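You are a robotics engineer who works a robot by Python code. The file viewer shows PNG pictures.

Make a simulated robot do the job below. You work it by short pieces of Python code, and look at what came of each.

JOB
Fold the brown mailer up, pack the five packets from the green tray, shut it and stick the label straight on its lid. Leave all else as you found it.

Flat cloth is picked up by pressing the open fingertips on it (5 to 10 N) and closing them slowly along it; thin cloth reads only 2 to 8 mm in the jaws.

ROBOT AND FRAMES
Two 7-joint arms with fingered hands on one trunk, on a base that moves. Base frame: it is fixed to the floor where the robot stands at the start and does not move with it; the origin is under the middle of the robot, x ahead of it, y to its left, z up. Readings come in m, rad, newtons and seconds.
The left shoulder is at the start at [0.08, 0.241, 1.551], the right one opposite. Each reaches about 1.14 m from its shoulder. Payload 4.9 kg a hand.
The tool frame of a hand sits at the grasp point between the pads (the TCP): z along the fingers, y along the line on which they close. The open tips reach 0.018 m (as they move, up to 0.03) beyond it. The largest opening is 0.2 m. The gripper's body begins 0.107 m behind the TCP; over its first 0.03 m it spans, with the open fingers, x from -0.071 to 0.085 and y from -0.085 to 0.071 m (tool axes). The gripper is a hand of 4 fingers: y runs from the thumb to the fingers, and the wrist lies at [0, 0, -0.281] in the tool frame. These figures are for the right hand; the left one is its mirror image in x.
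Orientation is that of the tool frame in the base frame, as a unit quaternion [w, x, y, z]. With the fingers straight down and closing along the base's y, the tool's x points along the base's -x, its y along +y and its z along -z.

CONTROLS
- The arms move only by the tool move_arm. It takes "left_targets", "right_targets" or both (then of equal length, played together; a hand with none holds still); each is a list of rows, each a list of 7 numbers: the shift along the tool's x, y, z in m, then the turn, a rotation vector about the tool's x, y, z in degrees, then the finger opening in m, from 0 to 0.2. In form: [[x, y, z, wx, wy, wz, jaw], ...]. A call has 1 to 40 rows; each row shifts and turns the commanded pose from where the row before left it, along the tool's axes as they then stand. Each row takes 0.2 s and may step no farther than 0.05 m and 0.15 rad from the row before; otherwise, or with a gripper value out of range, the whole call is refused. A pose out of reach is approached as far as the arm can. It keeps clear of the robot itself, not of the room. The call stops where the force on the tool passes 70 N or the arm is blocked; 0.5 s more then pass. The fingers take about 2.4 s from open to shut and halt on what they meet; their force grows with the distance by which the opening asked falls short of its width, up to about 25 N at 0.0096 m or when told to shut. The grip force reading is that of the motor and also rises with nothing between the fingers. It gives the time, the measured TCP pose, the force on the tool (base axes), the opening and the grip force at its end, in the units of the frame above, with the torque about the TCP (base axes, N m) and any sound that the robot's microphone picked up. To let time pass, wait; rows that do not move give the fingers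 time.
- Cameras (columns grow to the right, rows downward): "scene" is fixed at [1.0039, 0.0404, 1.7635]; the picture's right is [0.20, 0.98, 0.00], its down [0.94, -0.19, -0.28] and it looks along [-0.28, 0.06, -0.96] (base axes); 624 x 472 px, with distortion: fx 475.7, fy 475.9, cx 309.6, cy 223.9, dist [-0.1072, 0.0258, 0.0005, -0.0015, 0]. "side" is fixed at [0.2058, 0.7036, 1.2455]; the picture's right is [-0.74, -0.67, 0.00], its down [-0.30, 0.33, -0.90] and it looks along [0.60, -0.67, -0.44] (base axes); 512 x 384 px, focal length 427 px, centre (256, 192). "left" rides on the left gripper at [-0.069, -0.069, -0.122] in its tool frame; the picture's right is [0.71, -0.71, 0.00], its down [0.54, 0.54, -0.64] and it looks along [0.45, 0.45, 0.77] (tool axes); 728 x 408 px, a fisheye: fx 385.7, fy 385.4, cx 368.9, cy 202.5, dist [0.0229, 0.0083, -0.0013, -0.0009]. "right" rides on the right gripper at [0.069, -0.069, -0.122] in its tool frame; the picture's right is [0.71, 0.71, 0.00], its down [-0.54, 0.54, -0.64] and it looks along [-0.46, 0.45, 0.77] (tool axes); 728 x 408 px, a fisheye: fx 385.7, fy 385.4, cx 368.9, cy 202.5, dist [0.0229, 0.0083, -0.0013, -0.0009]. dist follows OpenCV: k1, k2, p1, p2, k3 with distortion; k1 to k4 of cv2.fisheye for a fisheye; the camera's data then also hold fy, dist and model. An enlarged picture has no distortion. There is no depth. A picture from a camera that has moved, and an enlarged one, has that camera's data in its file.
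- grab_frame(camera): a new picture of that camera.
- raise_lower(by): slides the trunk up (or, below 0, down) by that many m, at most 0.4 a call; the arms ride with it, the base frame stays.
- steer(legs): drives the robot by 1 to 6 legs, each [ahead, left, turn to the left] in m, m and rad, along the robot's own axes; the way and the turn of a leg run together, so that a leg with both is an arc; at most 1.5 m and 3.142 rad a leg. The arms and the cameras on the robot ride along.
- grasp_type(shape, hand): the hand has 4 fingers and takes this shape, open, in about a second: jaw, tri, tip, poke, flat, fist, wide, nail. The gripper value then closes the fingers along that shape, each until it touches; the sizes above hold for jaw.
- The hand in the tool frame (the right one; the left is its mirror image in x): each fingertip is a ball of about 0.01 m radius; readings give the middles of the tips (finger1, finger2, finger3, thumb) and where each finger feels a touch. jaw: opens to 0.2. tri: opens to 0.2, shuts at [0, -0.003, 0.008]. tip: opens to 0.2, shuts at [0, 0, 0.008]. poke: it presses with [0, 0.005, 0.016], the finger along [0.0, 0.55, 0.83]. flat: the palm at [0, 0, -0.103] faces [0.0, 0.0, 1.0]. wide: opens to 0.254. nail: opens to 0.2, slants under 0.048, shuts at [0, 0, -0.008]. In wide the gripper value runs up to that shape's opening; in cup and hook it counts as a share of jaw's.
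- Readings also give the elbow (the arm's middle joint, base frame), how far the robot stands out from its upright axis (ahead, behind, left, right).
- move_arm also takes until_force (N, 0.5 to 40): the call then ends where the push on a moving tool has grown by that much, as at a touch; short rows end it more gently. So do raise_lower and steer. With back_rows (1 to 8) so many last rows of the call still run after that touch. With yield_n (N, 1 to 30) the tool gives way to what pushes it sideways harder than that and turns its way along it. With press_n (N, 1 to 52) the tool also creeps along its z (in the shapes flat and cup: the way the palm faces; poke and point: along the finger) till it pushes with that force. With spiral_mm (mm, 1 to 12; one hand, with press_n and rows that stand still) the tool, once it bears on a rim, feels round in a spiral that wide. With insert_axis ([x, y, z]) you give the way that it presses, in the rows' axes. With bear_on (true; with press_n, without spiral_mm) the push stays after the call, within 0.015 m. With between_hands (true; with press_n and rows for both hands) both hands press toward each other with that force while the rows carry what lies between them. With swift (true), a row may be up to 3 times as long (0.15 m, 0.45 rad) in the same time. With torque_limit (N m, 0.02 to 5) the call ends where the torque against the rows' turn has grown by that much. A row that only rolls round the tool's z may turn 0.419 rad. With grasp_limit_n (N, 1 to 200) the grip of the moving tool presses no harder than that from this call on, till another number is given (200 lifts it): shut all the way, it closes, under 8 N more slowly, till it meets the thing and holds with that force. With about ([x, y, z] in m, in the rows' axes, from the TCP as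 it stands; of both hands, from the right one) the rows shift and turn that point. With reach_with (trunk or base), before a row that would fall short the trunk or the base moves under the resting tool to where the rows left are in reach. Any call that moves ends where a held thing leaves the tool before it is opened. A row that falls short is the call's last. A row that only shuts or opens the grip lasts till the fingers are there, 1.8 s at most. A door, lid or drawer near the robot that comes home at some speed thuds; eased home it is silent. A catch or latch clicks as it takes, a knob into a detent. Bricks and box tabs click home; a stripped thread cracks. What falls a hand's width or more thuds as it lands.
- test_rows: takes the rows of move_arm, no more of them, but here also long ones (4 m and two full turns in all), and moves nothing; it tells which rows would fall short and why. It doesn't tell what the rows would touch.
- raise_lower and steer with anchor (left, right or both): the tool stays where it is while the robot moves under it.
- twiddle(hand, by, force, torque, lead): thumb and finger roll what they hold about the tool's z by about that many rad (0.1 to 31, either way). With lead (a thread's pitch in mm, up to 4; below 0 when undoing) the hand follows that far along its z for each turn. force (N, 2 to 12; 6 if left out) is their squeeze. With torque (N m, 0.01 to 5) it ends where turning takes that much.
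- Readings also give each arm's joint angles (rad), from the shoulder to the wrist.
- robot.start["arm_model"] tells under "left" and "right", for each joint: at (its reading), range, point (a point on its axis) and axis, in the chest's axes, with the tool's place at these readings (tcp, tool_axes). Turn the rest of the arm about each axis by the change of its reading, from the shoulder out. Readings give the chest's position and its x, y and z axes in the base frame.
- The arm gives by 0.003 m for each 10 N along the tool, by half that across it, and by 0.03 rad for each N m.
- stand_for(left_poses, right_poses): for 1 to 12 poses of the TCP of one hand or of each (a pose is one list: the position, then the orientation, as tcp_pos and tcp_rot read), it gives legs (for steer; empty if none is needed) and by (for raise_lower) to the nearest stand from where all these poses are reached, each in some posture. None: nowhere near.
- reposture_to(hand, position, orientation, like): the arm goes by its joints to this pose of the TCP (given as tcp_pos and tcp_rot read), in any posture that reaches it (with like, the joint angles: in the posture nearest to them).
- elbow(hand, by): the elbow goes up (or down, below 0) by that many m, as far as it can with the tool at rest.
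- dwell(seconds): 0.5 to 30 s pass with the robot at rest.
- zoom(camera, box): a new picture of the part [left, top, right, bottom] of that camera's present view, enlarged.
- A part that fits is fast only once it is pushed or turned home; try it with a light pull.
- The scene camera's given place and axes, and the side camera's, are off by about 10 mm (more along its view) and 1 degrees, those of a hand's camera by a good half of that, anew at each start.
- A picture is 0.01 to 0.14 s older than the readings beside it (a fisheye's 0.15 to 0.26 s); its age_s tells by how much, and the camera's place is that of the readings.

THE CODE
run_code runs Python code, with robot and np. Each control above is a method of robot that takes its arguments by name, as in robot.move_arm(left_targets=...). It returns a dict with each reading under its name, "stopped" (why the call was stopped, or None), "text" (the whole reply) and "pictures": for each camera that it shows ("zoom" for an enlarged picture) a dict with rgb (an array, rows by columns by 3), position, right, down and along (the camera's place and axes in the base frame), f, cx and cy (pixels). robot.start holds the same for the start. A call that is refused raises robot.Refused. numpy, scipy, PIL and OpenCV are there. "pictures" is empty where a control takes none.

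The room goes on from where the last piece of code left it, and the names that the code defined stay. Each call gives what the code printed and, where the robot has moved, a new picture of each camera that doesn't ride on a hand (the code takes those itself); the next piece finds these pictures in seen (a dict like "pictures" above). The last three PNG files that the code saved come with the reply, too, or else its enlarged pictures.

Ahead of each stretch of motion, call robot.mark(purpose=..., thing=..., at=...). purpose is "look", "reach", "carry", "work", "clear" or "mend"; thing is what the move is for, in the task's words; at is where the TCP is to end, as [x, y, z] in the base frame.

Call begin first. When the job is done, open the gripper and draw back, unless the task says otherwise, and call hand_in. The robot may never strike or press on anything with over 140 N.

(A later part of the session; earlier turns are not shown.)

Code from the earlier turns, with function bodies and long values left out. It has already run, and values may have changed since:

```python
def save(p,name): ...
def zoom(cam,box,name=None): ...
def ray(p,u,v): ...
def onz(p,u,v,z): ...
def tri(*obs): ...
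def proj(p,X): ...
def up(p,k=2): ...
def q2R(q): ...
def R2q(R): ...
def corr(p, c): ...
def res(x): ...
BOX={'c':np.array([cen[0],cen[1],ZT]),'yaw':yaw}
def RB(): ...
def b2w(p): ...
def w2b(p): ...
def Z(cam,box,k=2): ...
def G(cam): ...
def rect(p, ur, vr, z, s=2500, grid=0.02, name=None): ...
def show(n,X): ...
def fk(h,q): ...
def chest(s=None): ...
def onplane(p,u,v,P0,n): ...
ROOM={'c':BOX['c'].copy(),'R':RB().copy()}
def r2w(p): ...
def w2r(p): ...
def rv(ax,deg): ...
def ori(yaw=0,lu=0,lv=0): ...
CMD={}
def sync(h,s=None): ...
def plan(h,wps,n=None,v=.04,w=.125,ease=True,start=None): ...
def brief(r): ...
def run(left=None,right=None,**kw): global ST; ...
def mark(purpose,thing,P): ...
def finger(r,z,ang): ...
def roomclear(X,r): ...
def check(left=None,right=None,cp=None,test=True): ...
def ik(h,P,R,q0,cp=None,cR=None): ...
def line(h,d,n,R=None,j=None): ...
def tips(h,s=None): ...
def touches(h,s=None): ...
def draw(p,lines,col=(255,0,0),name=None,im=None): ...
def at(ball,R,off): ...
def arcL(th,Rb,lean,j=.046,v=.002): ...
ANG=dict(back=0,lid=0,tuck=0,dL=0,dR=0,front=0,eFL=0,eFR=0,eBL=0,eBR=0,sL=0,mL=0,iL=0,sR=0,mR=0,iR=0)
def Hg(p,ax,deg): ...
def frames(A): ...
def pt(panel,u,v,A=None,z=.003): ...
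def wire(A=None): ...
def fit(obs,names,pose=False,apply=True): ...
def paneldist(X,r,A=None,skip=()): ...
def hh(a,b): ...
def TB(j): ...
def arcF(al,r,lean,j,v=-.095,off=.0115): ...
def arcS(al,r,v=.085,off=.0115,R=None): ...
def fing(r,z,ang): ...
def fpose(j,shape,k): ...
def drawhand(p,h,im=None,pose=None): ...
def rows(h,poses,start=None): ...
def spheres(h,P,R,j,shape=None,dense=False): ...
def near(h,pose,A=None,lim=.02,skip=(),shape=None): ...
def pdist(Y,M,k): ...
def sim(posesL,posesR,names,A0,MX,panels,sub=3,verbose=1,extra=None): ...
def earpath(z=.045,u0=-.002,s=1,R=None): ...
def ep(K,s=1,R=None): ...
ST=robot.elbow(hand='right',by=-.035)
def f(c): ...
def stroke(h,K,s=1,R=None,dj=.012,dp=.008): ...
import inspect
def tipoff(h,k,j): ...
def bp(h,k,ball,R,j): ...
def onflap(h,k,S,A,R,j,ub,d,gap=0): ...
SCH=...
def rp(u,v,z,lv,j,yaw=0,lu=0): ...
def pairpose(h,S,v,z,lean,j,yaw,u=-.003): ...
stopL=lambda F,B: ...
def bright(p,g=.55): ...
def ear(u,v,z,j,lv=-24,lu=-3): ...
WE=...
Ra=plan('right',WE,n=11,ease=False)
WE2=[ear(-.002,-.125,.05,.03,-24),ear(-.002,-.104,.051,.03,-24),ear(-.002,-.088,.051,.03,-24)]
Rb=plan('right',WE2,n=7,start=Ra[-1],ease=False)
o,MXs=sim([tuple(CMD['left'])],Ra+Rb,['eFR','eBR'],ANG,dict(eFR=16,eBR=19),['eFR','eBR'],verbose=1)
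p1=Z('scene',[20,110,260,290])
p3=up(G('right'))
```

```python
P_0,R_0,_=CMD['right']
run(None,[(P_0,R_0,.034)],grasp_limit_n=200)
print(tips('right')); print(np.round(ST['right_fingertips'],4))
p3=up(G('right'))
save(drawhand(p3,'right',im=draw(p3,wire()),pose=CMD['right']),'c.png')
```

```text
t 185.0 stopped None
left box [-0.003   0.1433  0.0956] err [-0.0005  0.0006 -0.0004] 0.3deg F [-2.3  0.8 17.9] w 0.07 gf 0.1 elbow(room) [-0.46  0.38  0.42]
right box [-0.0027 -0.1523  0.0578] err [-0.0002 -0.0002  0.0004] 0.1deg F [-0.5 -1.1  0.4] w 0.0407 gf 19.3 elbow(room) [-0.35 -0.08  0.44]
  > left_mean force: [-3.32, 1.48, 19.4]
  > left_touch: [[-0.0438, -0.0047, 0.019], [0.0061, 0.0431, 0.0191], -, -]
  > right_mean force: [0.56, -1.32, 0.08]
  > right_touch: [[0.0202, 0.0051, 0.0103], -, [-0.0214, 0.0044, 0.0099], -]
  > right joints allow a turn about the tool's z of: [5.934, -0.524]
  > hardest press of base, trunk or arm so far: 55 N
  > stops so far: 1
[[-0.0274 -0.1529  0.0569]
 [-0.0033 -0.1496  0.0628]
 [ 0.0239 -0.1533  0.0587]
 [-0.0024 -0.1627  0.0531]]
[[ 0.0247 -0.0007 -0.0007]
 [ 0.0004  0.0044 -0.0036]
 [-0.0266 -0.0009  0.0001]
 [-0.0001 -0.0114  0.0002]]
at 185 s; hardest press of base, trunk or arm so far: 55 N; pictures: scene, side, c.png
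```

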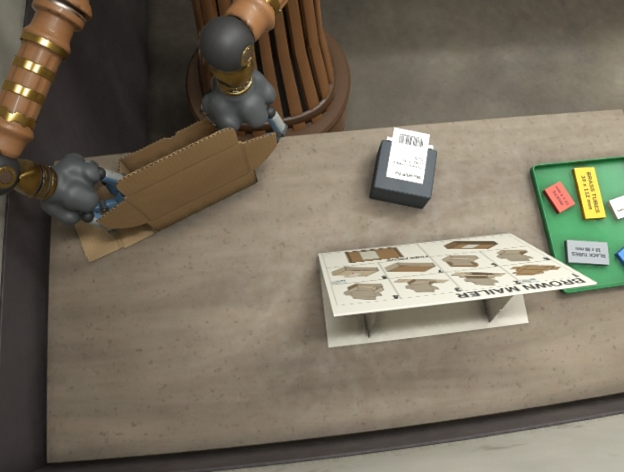

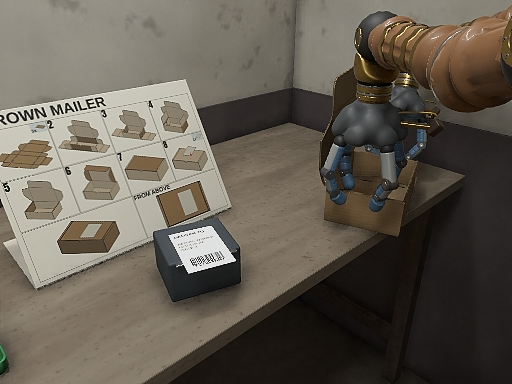

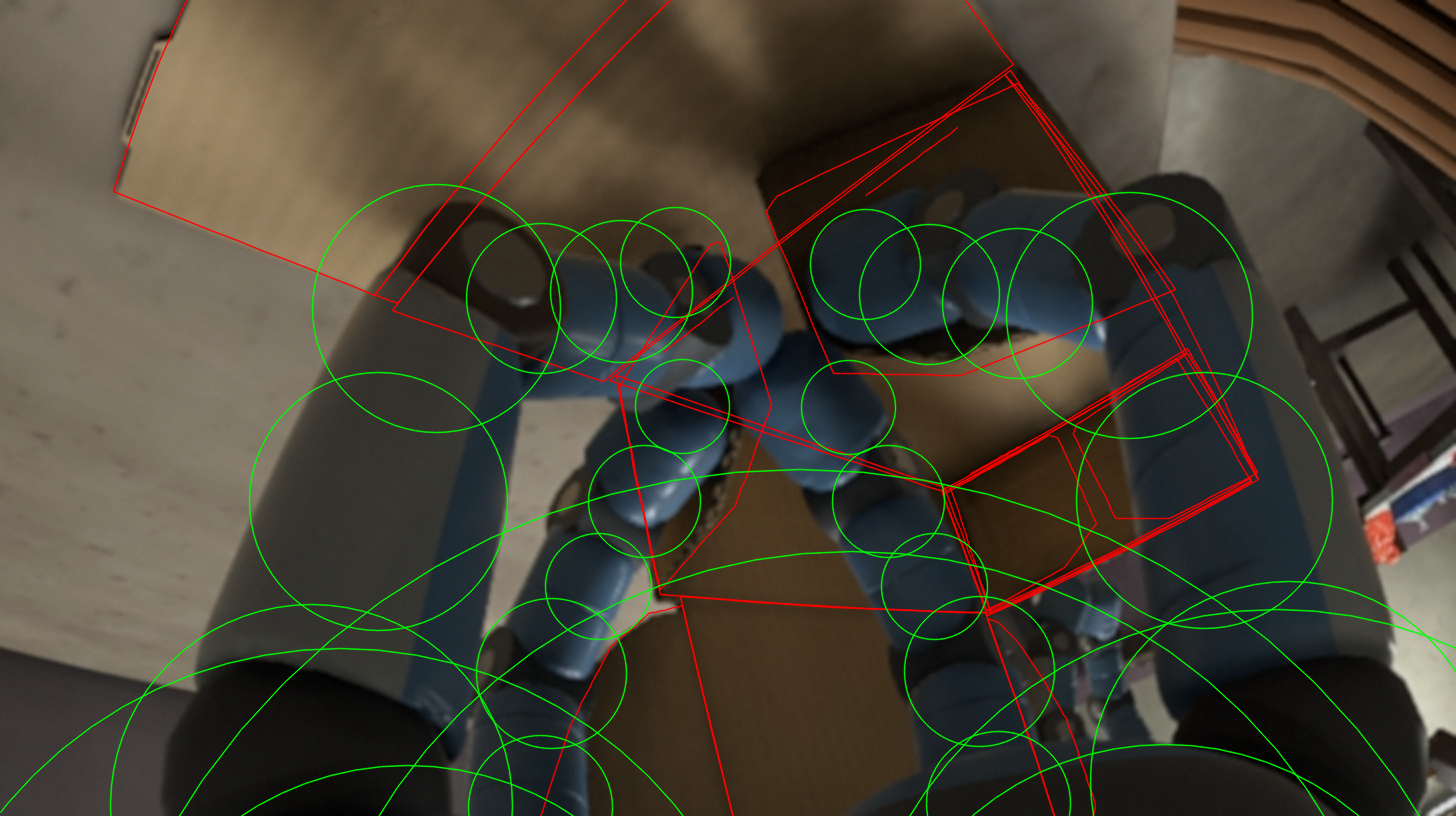

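```python
Rr=ori(0,-5,-24)
Rb=plan('right',[(b2w([-.004,-.135,.054]),Rr,.034),(b2w([-.004,-.11,.052]),Rr,.034),(b2w([-.003,-.094,.052]),Rr,.034)],n=7,ease=False)
Rb=[(a,b,.034) for a,b,_ in Rb]
run(None,Rb)
print(tips('right'))
ANG.update(eFR=125,eBR=125)
p2=Z('side',[330,110,470,230]); p3=up(G('right')); p4=up(G('left'))
draw(p2,wire(),name='a.png'); draw(p4,wire(),name='b.png'); draw(p3,wire(),name='c.png');
```

```text
t 189.1 stopped None
left box [-0.001   0.1431  0.097 ] err [0.0014 0.001  0.001 ] 0.3deg F [-2.  1. 18.] w 0.0696 gf 0.0 elbow(room) [-0.46  0.38  0.42]
right box [-0.0027 -0.0941  0.054 ] err [0.0003 0.     0.002 ] 0.3deg F [ 0.2 -2.7  1.3] w 0.0401 gf 17.5 elbow(room) [-0.4  -0.07  0.43]
  > left_touch: [[-0.042, -0.0058, 0.0192], [0.0062, 0.0428, 0.0189], -, -]
  > right_touch: [[0.0677, 0.0058, -0.0273], -, [-0.0621, 0.0046, -0.0151], -]
  > right joints allow a turn about the tool's z of: [6.109, -0.698]
  > hardest press of base, trunk or arm so far: 55 N
  > stops so far: 1
[[-0.0262 -0.0945  0.0507]
 [-0.0035 -0.0915  0.059 ]
 [ 0.0238 -0.0952  0.0559]
 [-0.0018 -0.1028  0.0484]]
at 190 s; hardest press of base, trunk or arm so far: 55 N; pictures: scene, side, a.png, b.png, c.png
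```

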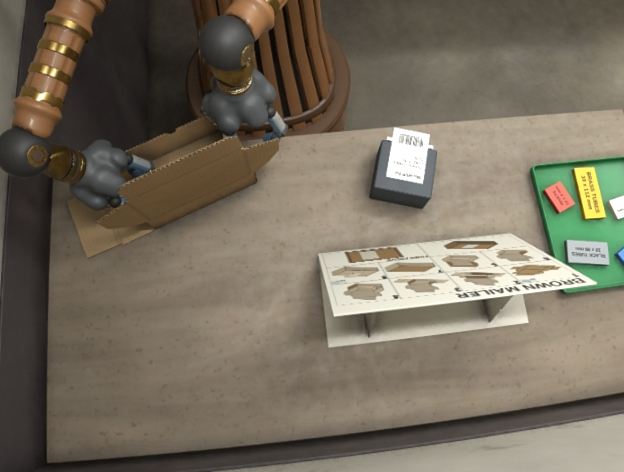

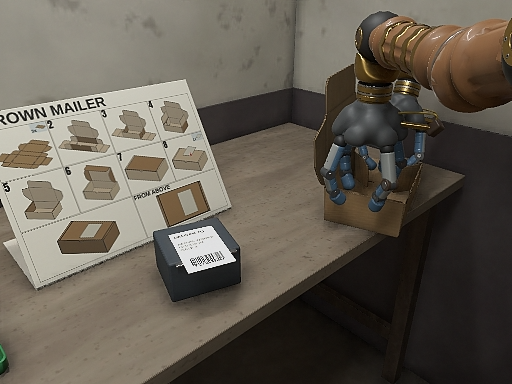

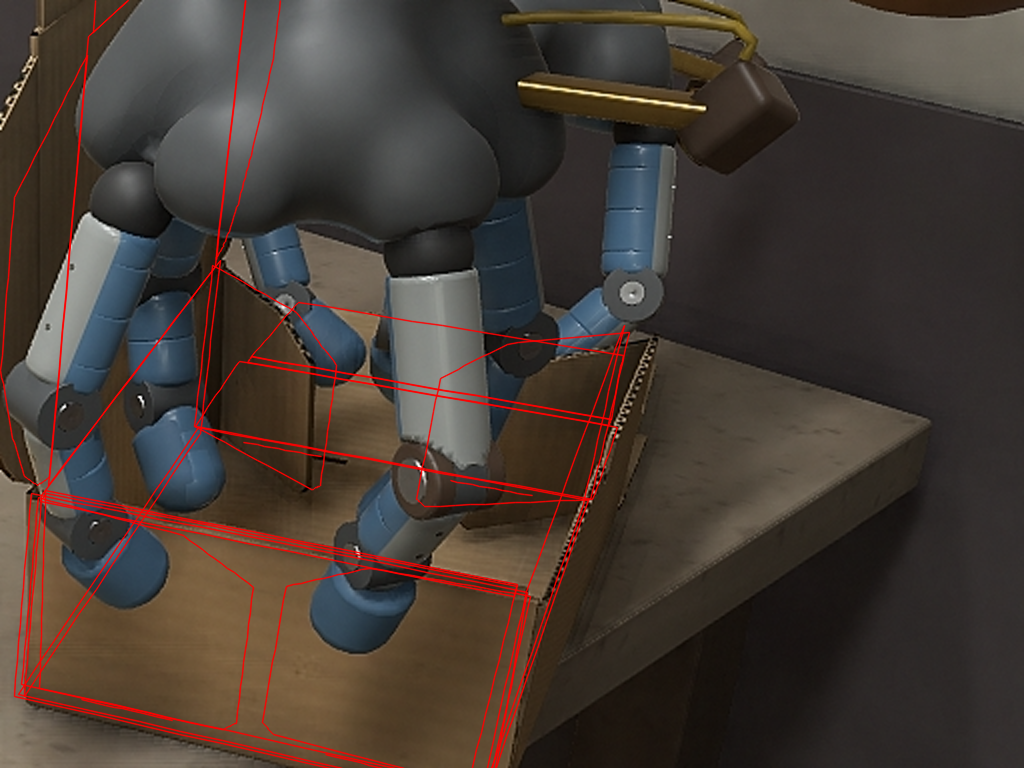

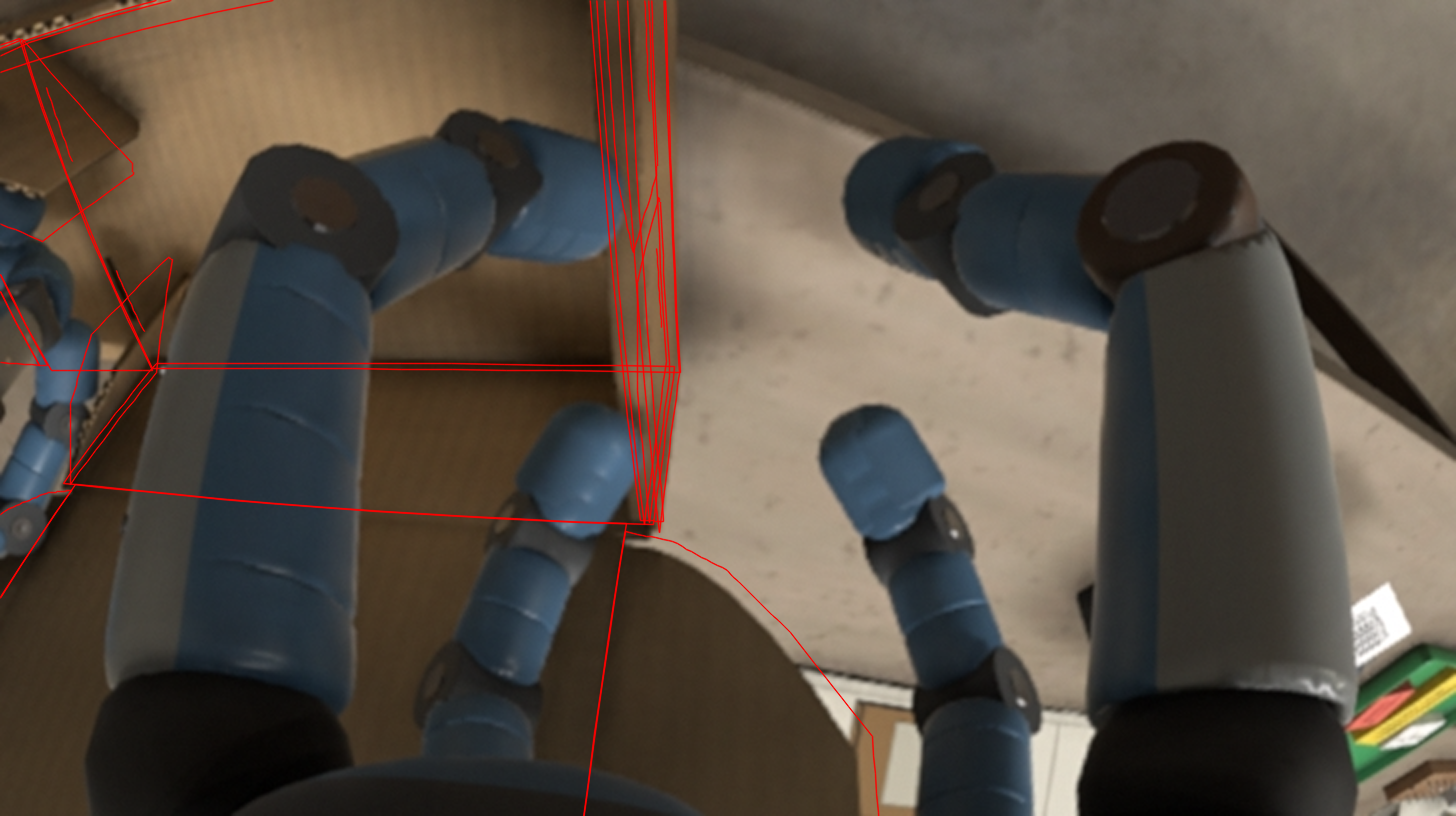

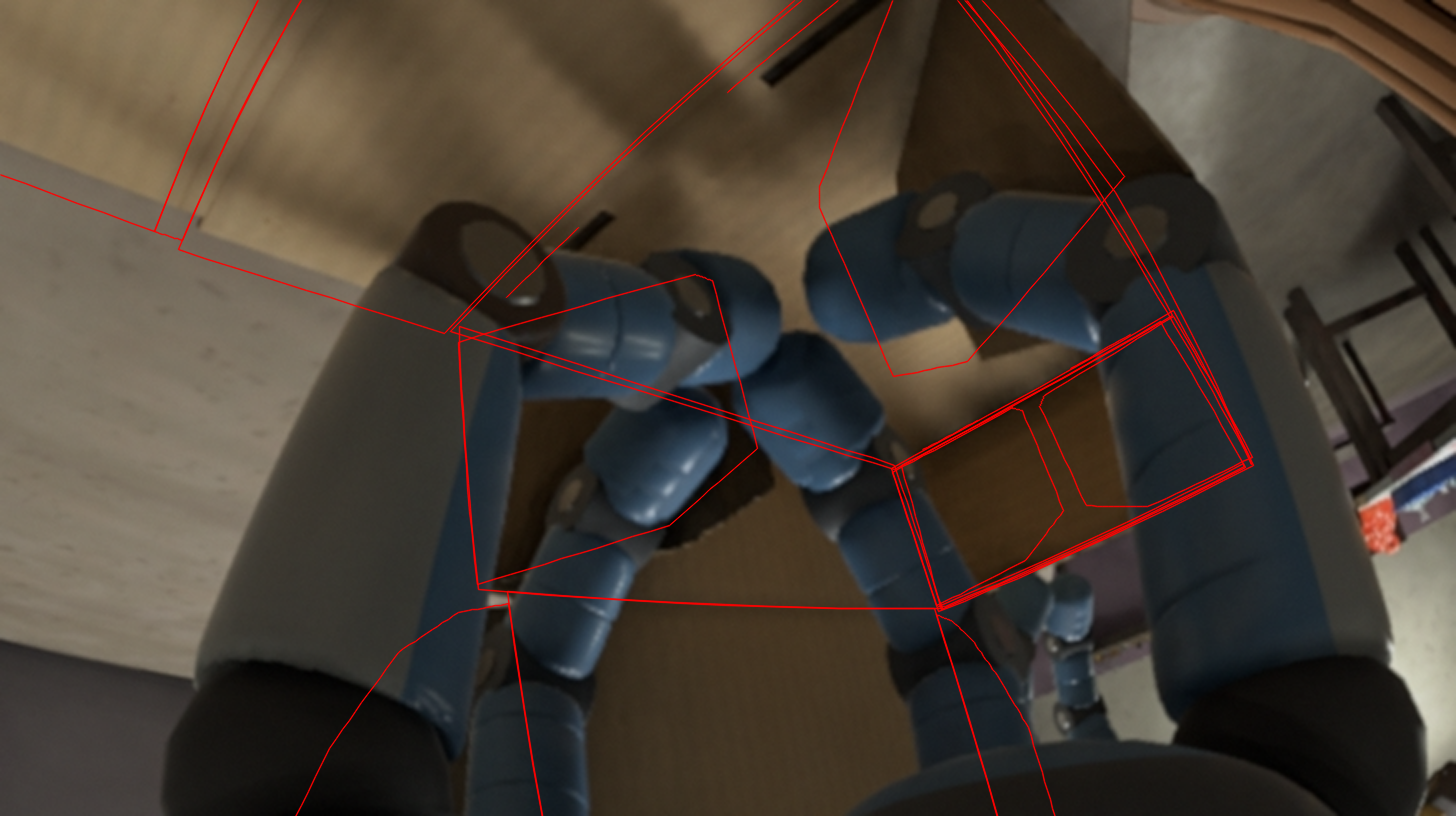

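```python
p1=Z('scene',[50,110,290,290]); save(p1,'a.png'); save(p2,'b.png')
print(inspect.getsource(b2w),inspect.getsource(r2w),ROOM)
```

```text
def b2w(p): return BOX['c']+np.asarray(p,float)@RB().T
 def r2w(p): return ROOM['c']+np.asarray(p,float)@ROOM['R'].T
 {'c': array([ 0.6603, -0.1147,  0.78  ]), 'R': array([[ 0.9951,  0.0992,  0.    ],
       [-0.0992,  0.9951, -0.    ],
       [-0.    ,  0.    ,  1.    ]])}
at 190 s; hardest press of base, trunk or arm so far: 55 N; pictures: a.png, b.png
```

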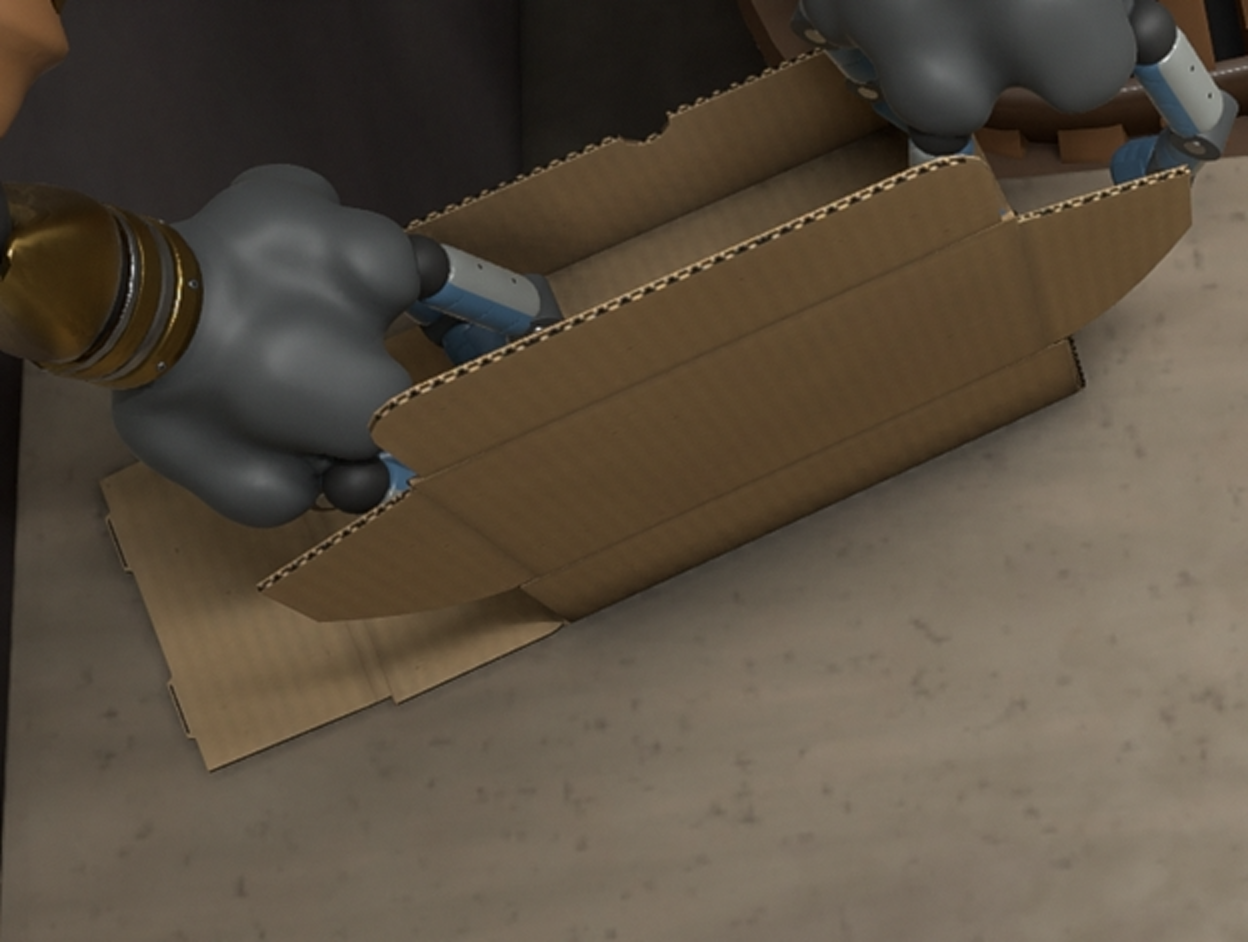

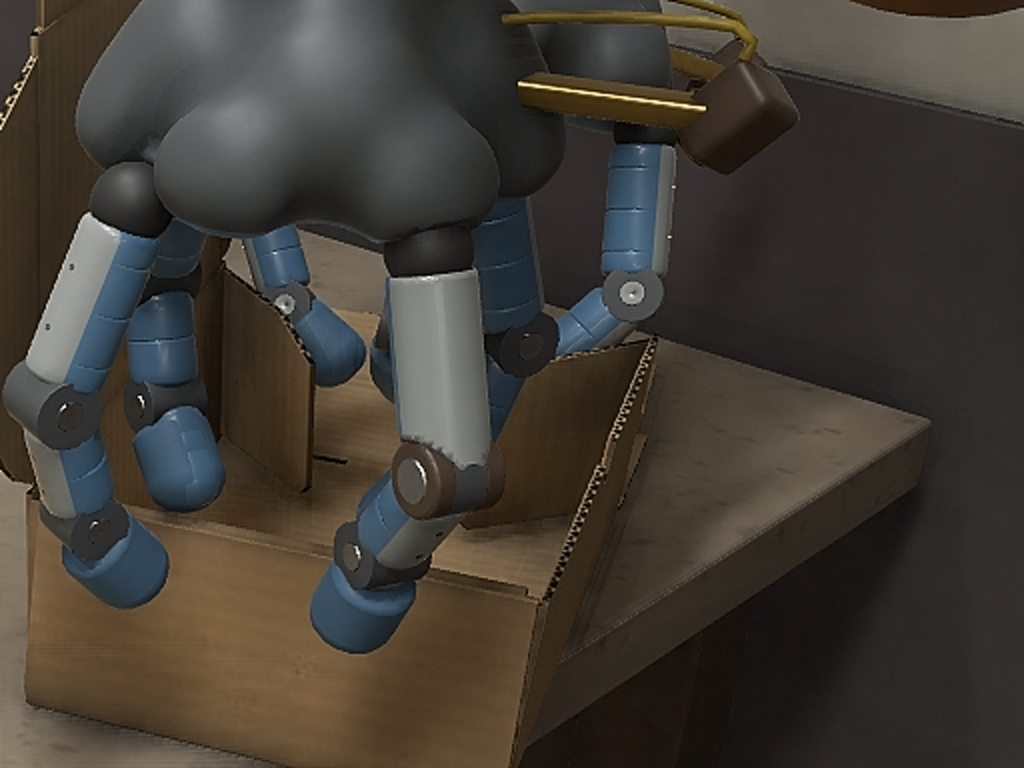

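```python
fit([(p1,'iR',.07,-.276,212,769),(p1,'iR',-.07,-.276,102,484),(p1,'sR',.0775,-.1965,398,702),(p1,'lid',.301,-.11,414,480),(p1,'lid',.301,.11,1015,216),(p1,'back',.151,-.118,522,587),(p1,'back',.151,.118,1066,339),
     (p2,'front',-.151,-.118,653,340),(p2,'sL',-.0775,.1965,541,600),(p2,'eBR',.083,-.19,304,490),(p2,'eFR',-.083,-.19,466,526)],['back','lid','front','eBR','eFR'],pose=True)
print(BOX,w2r(BOX['c']),np.degrees(BOX['yaw']))
draw(p1,wire(),name='a.png'); draw(p2,wire(),name='b.png');
```

```text
{'back': np.float64(83.6), 'lid': np.float64(1.8), 'front': np.float64(86.2), 'eBR': np.float64(137.6), 'eFR': np.float64(139.9)} pose [-7.7  2.  -1.1] res [ 1.  0.  3. -2.  1. -0. -5.  5. -1. -2.  0. -1.  2. -2.  1. -5. -1.  3. -1. -4. -0.  0.]
{'c': array([ 0.5779, -0.1167,  0.78  ]), 'yaw': np.float64(0.25503851600698424)} [-0.0818 -0.0102  0.    ] 14.612630580479886
at 190 s; hardest press of base, trunk or arm so far: 55 N; pictures: a.png, b.png
```

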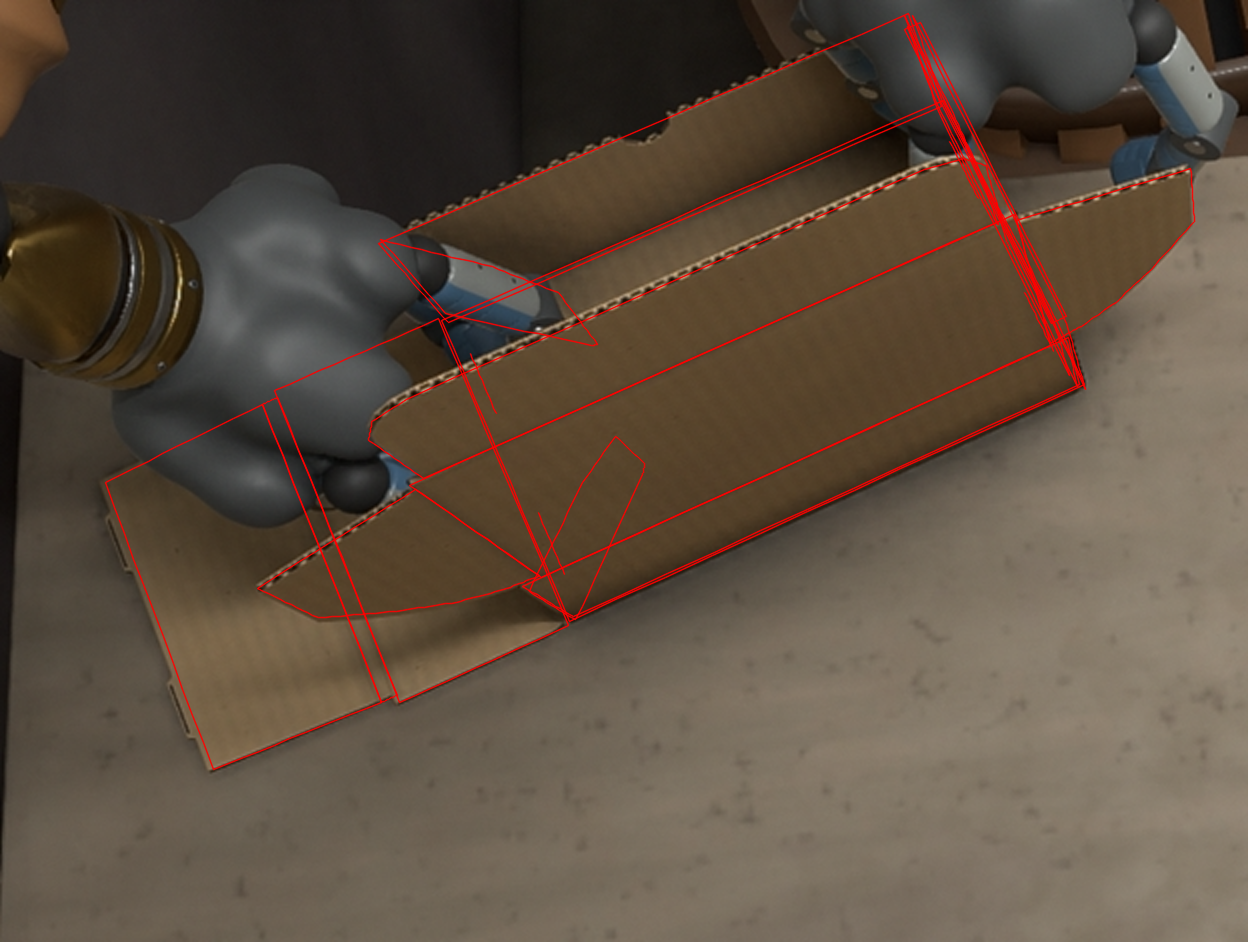

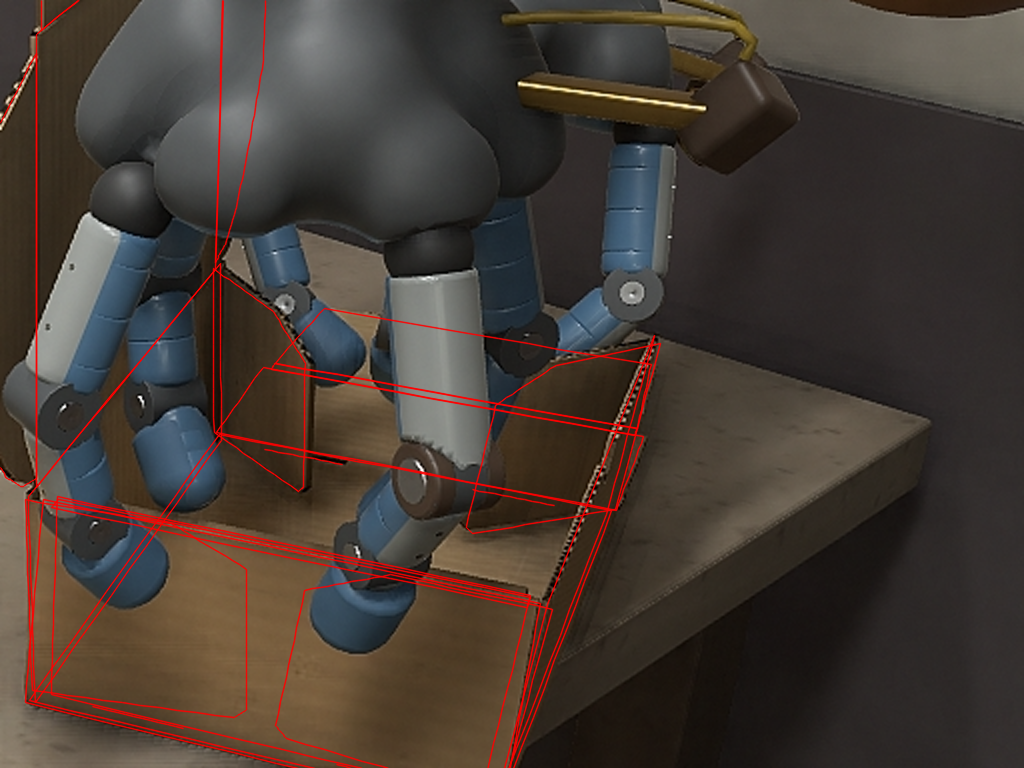

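```python
from contextlib import contextmanager
@contextmanager
def boxat(c,yaw):
    old=dict(BOX); BOX['c']=np.array(c,float); BOX['yaw']=yaw
    try: yield
    finally: BOX.update(old)
RY=np.arctan2(ROOM['R'][1,0],ROOM['R'][0,0])
BT=(r2w([-.070,.125,0]),RY+np.radians(-22))
A68=dict(ANG,eFR=68,eBR=68)
def hookR(A0):
    out=[]
    for th,e,ln,j,ub,d in SCH:
        A=dict(A0,sR=th,mR=e,iR=e*.8,eFR=100,eBR=100); p_,n=onflap('right',1,'R',A,ori(-45,0,-ln),j,ub,d); out.append(p_)
    return out
with boxat(*BT):
    HR=hookR(A68); RHr=ori(-45,0,-15); preR=bp('right',1,[-.03,-.299,.03],RHr,.254)
    q=ST['right_joint angles']
    for p_ in [preR]+HR:
        q,e,pts=ik('right',p_[0],p_[1],q); X,r=spheres('right',*p_)
        print(np.round(w2r(p_[0]),3),{k:round(float(v),3) for k,v in roomclear(X,r).items() if v<.1},'ik',e,'q',np.round(q,2),'elbow',np.round(w2r(pts[3]),2),'trunk',round(float((np.linalg.norm(X[:,:2]-[.0335,.108],axis=1)-r).min()),3))
    print('left wall',w2r(b2w([0,.117,0])))
```

```text
[-0.334 -0.189 -0.004] {'wall': 0.026} ik 0 q [ 0.51 -0.39  0.22  1.68  0.35 -1.37 -1.1 ] elbow [-0.67 -0.02  0.42] trunk 0.332
[-0.316 -0.159 -0.066] {'wall': 0.057} ik 0 q [ 0.54 -0.34  0.13  1.48  0.32 -1.21 -1.09] elbow [-0.64 -0.03  0.41] trunk 0.327
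[-0.31  -0.158 -0.027] {'wall': 0.058} ik 0 q [ 0.58 -0.37  0.1   1.61  0.3  -1.3  -1.06] elbow [-0.65 -0.02  0.42] trunk 0.331
[-0.293 -0.147  0.012] {'wall': 0.068} ik 0 q [ 0.59 -0.38  0.05  1.72  0.26 -1.38 -0.98] elbow [-0.66 -0.01  0.42] trunk 0.339
[-0.267 -0.134  0.049] {'wall': 0.086, 'table': 0.06} ik 0 q [ 0.56 -0.37 -0.02  1.82  0.18 -1.46 -0.86] elbow [-0.65 -0.01  0.42] trunk 0.358
[-0.229 -0.118  0.093] {'table': 0.083} ik 0 q [ 0.48 -0.32 -0.09  1.89  0.07 -1.56 -0.69] elbow [-0.64 -0.03  0.41] trunk 0.393
[-0.185 -0.087  0.122] {} ik 0 q [ 0.36 -0.23 -0.14  1.9   0.   -1.66 -0.52] elbow [-0.6  -0.05  0.4 ] trunk 0.41
[-0.147 -0.043  0.138] {} ik 0 q [ 0.22 -0.14 -0.16  1.85 -0.02 -1.72 -0.36] elbow [-0.56 -0.06  0.4 ] trunk 0.425
[-0.122 -0.004  0.141] {} ik 0 q [ 0.11 -0.07 -0.15  1.79 -0.01 -1.72 -0.26] elbow [-0.53 -0.06  0.4 ] trunk 0.436
left wall [-0.0262  0.2335  0.    ]
at 190 s; hardest press of base, trunk or arm so far: 55 N; pictures: none, as the robot has not moved
```

```python
BT=(r2w([-.070,.14,0]),RY+np.radians(-22))
with boxat(*BT): waitR=(r2w([-.29,-.15,.10]),ori(-35,0,-12),.2)
P0=w2b(CMD['right'][0]); print(P0)
Ra=plan('right',[(b2w([.004,-.125,.056]),ori(0,-5,-23),.036),(b2w([.001,-.16,.066]),ori(0,-5,-19),.045),(b2w([-.015,-.195,.095]),ori(-8,-5,-13),.06)],n=8,ease=False)
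Rb=plan('right',[(r2w([-.13,-.2,.125]),ori(-35,-3,-8),.1),waitR],n=13,start=Ra[-1])
Ra=[(a,b,.034 if i<2 else max(j,.042)) for i,(a,b,j) in enumerate(Ra)]
CMD['left'][0]=CMD['left'][0]-[0,0,.006]
RLw=ori(-135,0,0); PL0=w2b(CMD['left'][0]); print(PL0)
La=plan('left',[(b2w([.002,.142,.112]),RLw,.07),(b2w([0,.122,.105]),RLw,.066),(b2w([-.001,.117,.08]),RLw,.055),(b2w([-.001,.117,.055]),RLw,.045)],n=11)
La=[tuple(CMD['left'])]*7+La
for i,p_ in enumerate(Ra+Rb): 
    n_=near('right',p_,A68,.008,skip=('eFR','eBR'))
    if n_: print(i,n_)
print([(i,near('left',p_,A68,.005)) for i,p_ in enumerate(La) if i>6 and near('left',p_,A68,.005)])
check(La,Ra+Rb)
```

```text
[ 0.0058 -0.0979  0.052 ]
[0.0016 0.1386 0.09  ]
0 {'dR': (0.005, 'f3pip')}
1 {'dR': (0.007, 'f3pip')}
2 {'dR': (0.005, 'f3pip')}
[(7, {'eBL': (0.004, 'f2tip'), 'mL': (0.002, 'f2tip'), 'iL': (0.002, 'f2tip')})]
rows 21 {('left', 'table'): (0.036, 17), ('right', 'wall'): (0.026, 7), ('right', 'table'): (0.025, 0), 'hands': (0.11, 20)}
  q end {'left': array([-0.69,  0.26, -0.  ,  1.18,  0.  , -1.45,  0.16]), 'right': array([ 0.65, -0.42, -0.01,  1.97,  0.2 , -1.58, -1.12])}
  test: every row is in reach
left fingertips at the last pose, as now bent (base frame): [[0.523, -0.038, 0.825], [0.584, -0.023, 0.825], [0.569, 0.038, 0.826], [0.507, 0.022, 0.826]]
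right fingertips at the last pose, as now bent (base frame): [[0.345, -0.214, 0.884], [0.361, -0.233, 0.884], [0.368, -0.258, 0.877], [0.347, -0.24, 0.877]]
at 190 s; hardest press of base, trunk or arm so far: 55 N; pictures: scene, side
```

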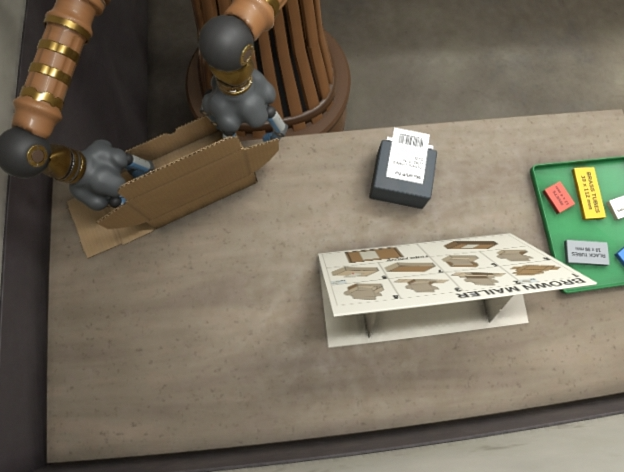

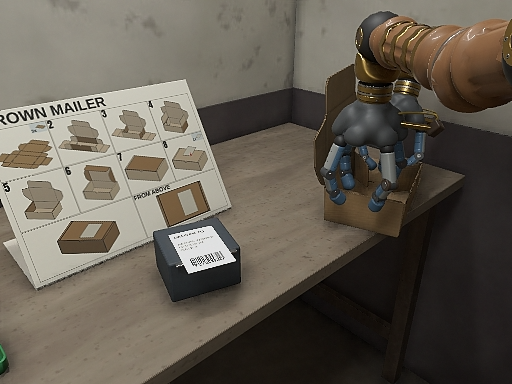

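```python
Ra=plan('right',[(b2w([.004,-.125,.056]),ori(0,-5,-23),.036),(b2w([.001,-.158,.066]),ori(0,-5,-18),.045),(b2w([-.015,-.185,.095]),ori(-10,-5,-11),.06)],n=8,ease=False)
Rb=plan('right',[(r2w([-.13,-.185,.125]),ori(-35,-3,-7),.1),waitR],n=13,start=Ra[-1])
Ra=[(a,b,.034 if i<2 else max(j,.042)) for i,(a,b,j) in enumerate(Ra)]
La=plan('left',[(b2w([.002,.14,.112]),RLw,.07),(b2w([0,.12,.105]),RLw,.066),(b2w([-.001,.115,.08]),RLw,.055),(b2w([-.001,.115,.055]),RLw,.04)],n=13)
La=[tuple(CMD['left'])]*7+La
check(La,Ra+Rb,test=False)
mark('reach','left wall of the mailer',La[-1][0])
run(La,Ra+Rb)
ANG.update(eFR=70,eBR=70,back=86,lid=0)
p1=Z('scene',[50,80,290,290]); p2=Z('side',[290,110,470,260])
draw(p1,wire(),name='a.png'); draw(p2,wire(),name='b.png'); draw(up(G('left')),wire(),name='c.png');
```

```text
rows 21 {('left', 'table'): (0.036, 19), ('right', 'table'): (0.025, 0), 'hands': (0.108, 17)}
  q end {'left': array([-0.69,  0.27, -0.  ,  1.17,  0.  , -1.44,  0.16]), 'right': array([ 0.64, -0.42, -0.  ,  1.97,  0.21, -1.58, -1.11])}
t 194.7 stopped None
left box [-0.0002  0.1189  0.0543] err [-0.0002  0.004  -0.0007] 1.1deg F [ 0.  -0.7 -0.2] w 0.0424 gf 13.0 elbow(room) [-0.43  0.36  0.43]
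right box [-0.2437 -0.0593  0.0992] err [ 0.0002 -0.0004 -0.0008] 0.2deg F [-0.6  1.1  1.2] w 0.1627 gf 0.0 elbow(room) [-0.71 -0.1   0.43]
  > left joints allow a turn about the tool's z of: [3.84, -2.793]
  > right joints allow a turn about the tool's z of: [0.698, -3.316]
  > hardest press of base, trunk or arm so far: 55 N
  > stops so far: 1
at 195 s; hardest press of base, trunk or arm so far: 55 N; pictures: scene, side, a.png, b.png, c.png
```

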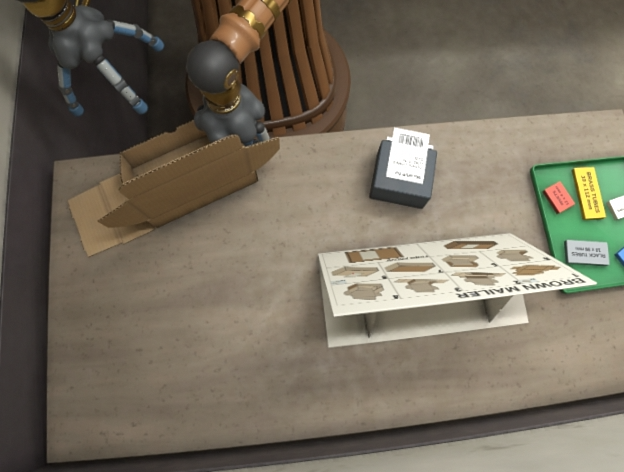

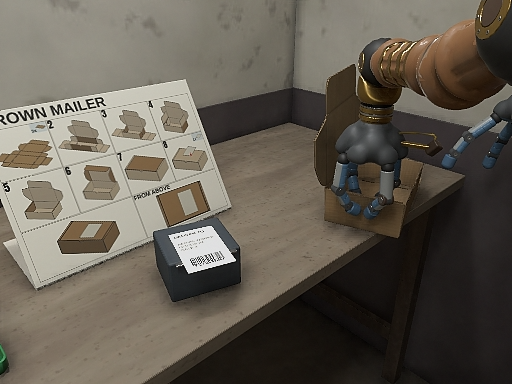

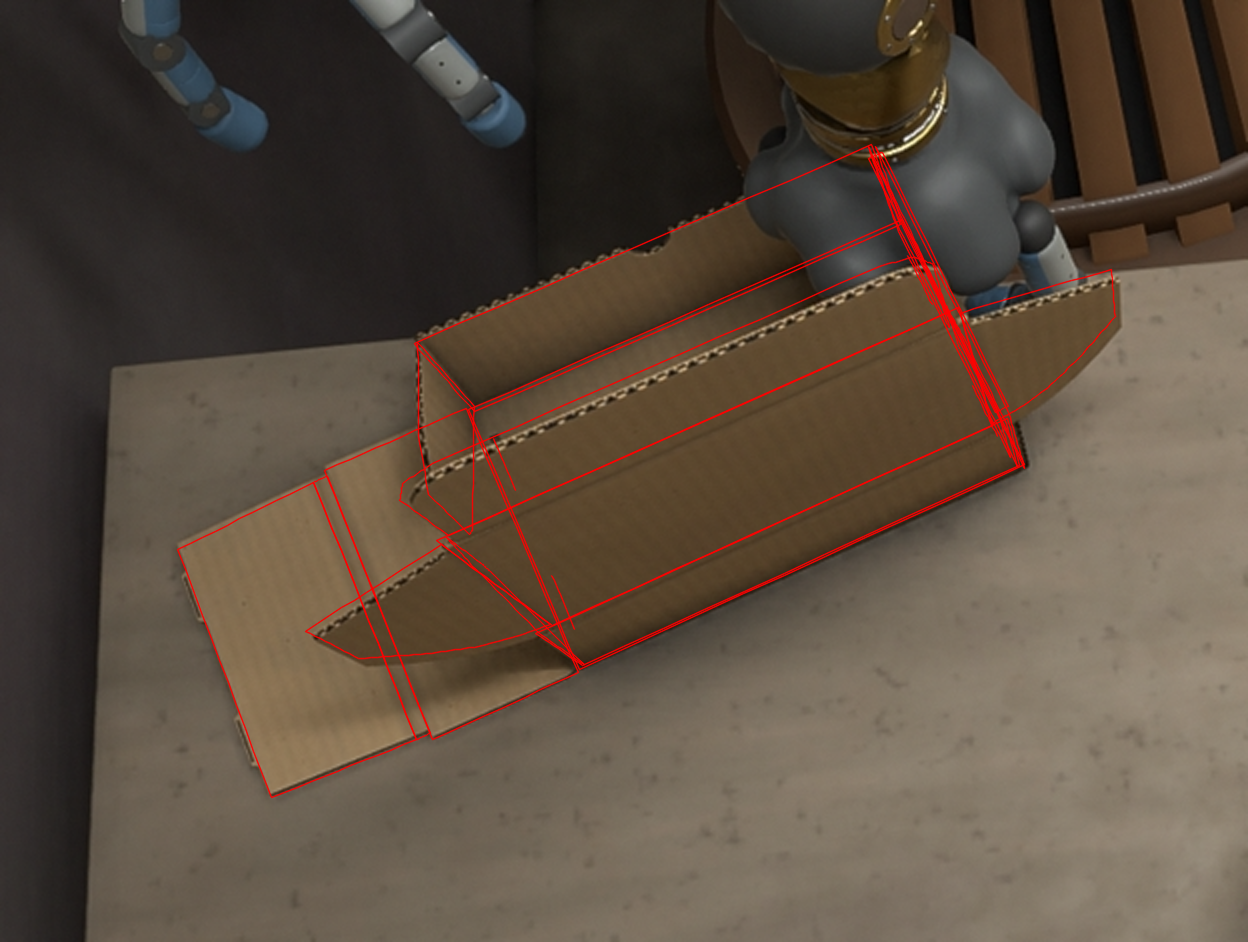

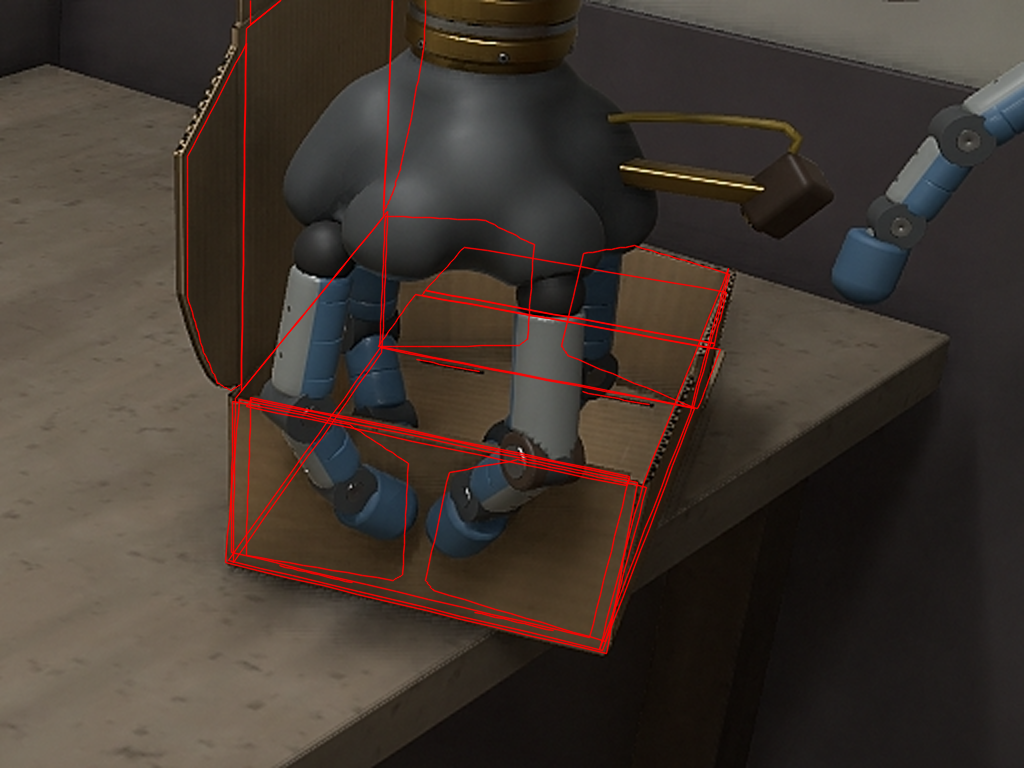

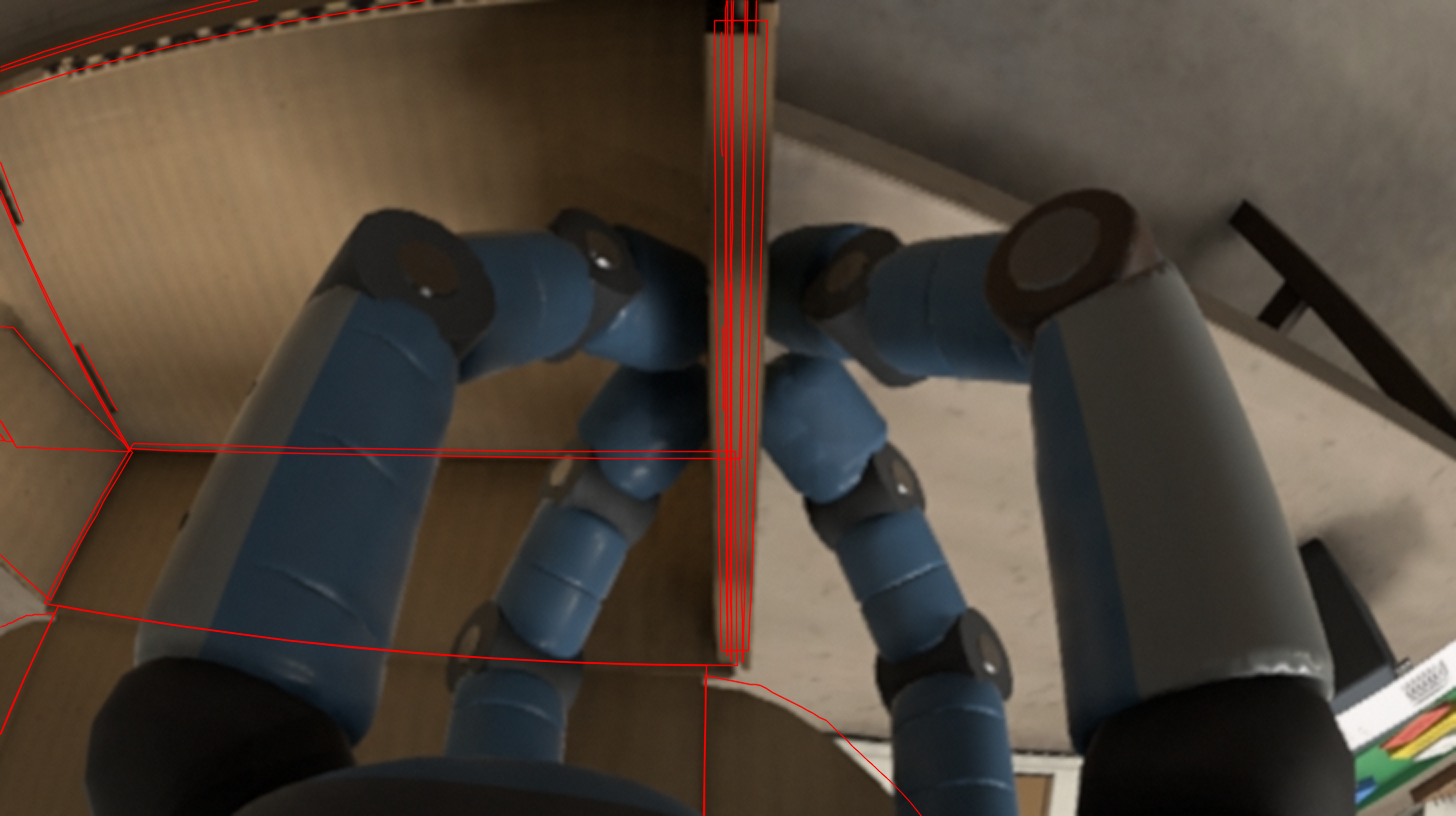

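```python
sync('left')
def boxmove(h,T,n,j,dz=0,start=None):
    P,R,_=start or CMD[h]; Pb=w2b(P); Rb_=RB().T@R; c0=BOX['c'].copy(); y0=BOX['yaw']; out=[]; bx=[]
    for t in np.arange(1,n+1)/n:
        t=t-.5*np.sin(2*np.pi*t)/(2*np.pi); B=(c0+(T[0]-c0)*t,y0+(T[1]-y0)*t); bx.append(B)
        with boxat(*B): out.append((b2w(Pb)+[0,0,dz*np.sin(np.pi*t)],RB()@Rb_,j))
    return out,bx
Lg=plan('left',[(b2w([0,.1175,.05]),RLw,.015)],n=2,ease=False); Lg=[(a,b,.015) for a,b,_ in Lg]; Lg+=[Lg[-1]]
Lm,bx=boxmove('left',BT,13,.015,dz=.003,start=Lg[-1])
for B in bx[::2]:
    with boxat(*B): print(near('right',CMD['right'],ANG,.05))
check(Lg+Lm)
mark('carry','brown mailer',Lm[-1][0])
run(Lg+Lm,None,grasp_limit_n=20)
BOX['c'],BOX['yaw']=BT[0].copy(),BT[1]
print(tips('left'))
p1=Z('scene',[100,50,360,260]); p2=Z('side',[230,110,470,300])
draw(p1,wire(),name='a.png'); draw(p2,wire(),name='b.png'); draw(up(G('left')),wire(),name='c.png');
```

```text
{}
{}
{}
{}
{}
{}
{}
rows 16 {('left', 'table'): (0.031, 1), 'hands': (0.124, 0)}
  q end {'left': array([-0.38,  0.34, -0.  ,  1.06,  0.  , -1.4 , -0.89]), 'right': array([ 0.61, -0.42,  0.02,  1.97,  0.21, -1.58, -1.1 ])}
  test: every row is in reach
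left fingertips at the last pose, as now bent (base frame): [[0.635, 0.127, 0.823], [0.666, 0.111, 0.823], [0.682, 0.143, 0.823], [0.65, 0.16, 0.822]]
t 198.9 stopped None
left box [0.1404 0.2229 0.0496] err [-0.0017 -0.0012 -0.0004] 0.1deg F [ 0.  -0.2  0.1] w 0.02 gf 12.8 elbow(room) [-0.39  0.41  0.45]
right box [-0.2434 -0.0594  0.0992] err [ 0.0005 -0.0004 -0.0008] 0.5deg F [ 0.9 -0.4 -0.3] w 0.1993 gf 0.0 elbow(room) [-0.71 -0.1   0.43]
  > left_touch: [[-0.0099, -0.0025, 0.0063], [0.0023, 0.0099, 0.0044], [0.0077, 0.0011, 0.005], [-0.0036, -0.01, 0.0058]]
  > left joints allow a turn about the tool's z of: [2.793, -3.84]
  > hardest press of base, trunk or arm so far: 55 N
  > stops so far: 1
[[-0.0093  0.1038  0.0447]
 [ 0.0076  0.1048  0.0434]
 [ 0.0061  0.1274  0.0442]
 [-0.012   0.1262  0.0429]]
at 199 s; hardest press of base, trunk or arm so far: 55 N; pictures: scene, side, a.png, b.png, c.png
```

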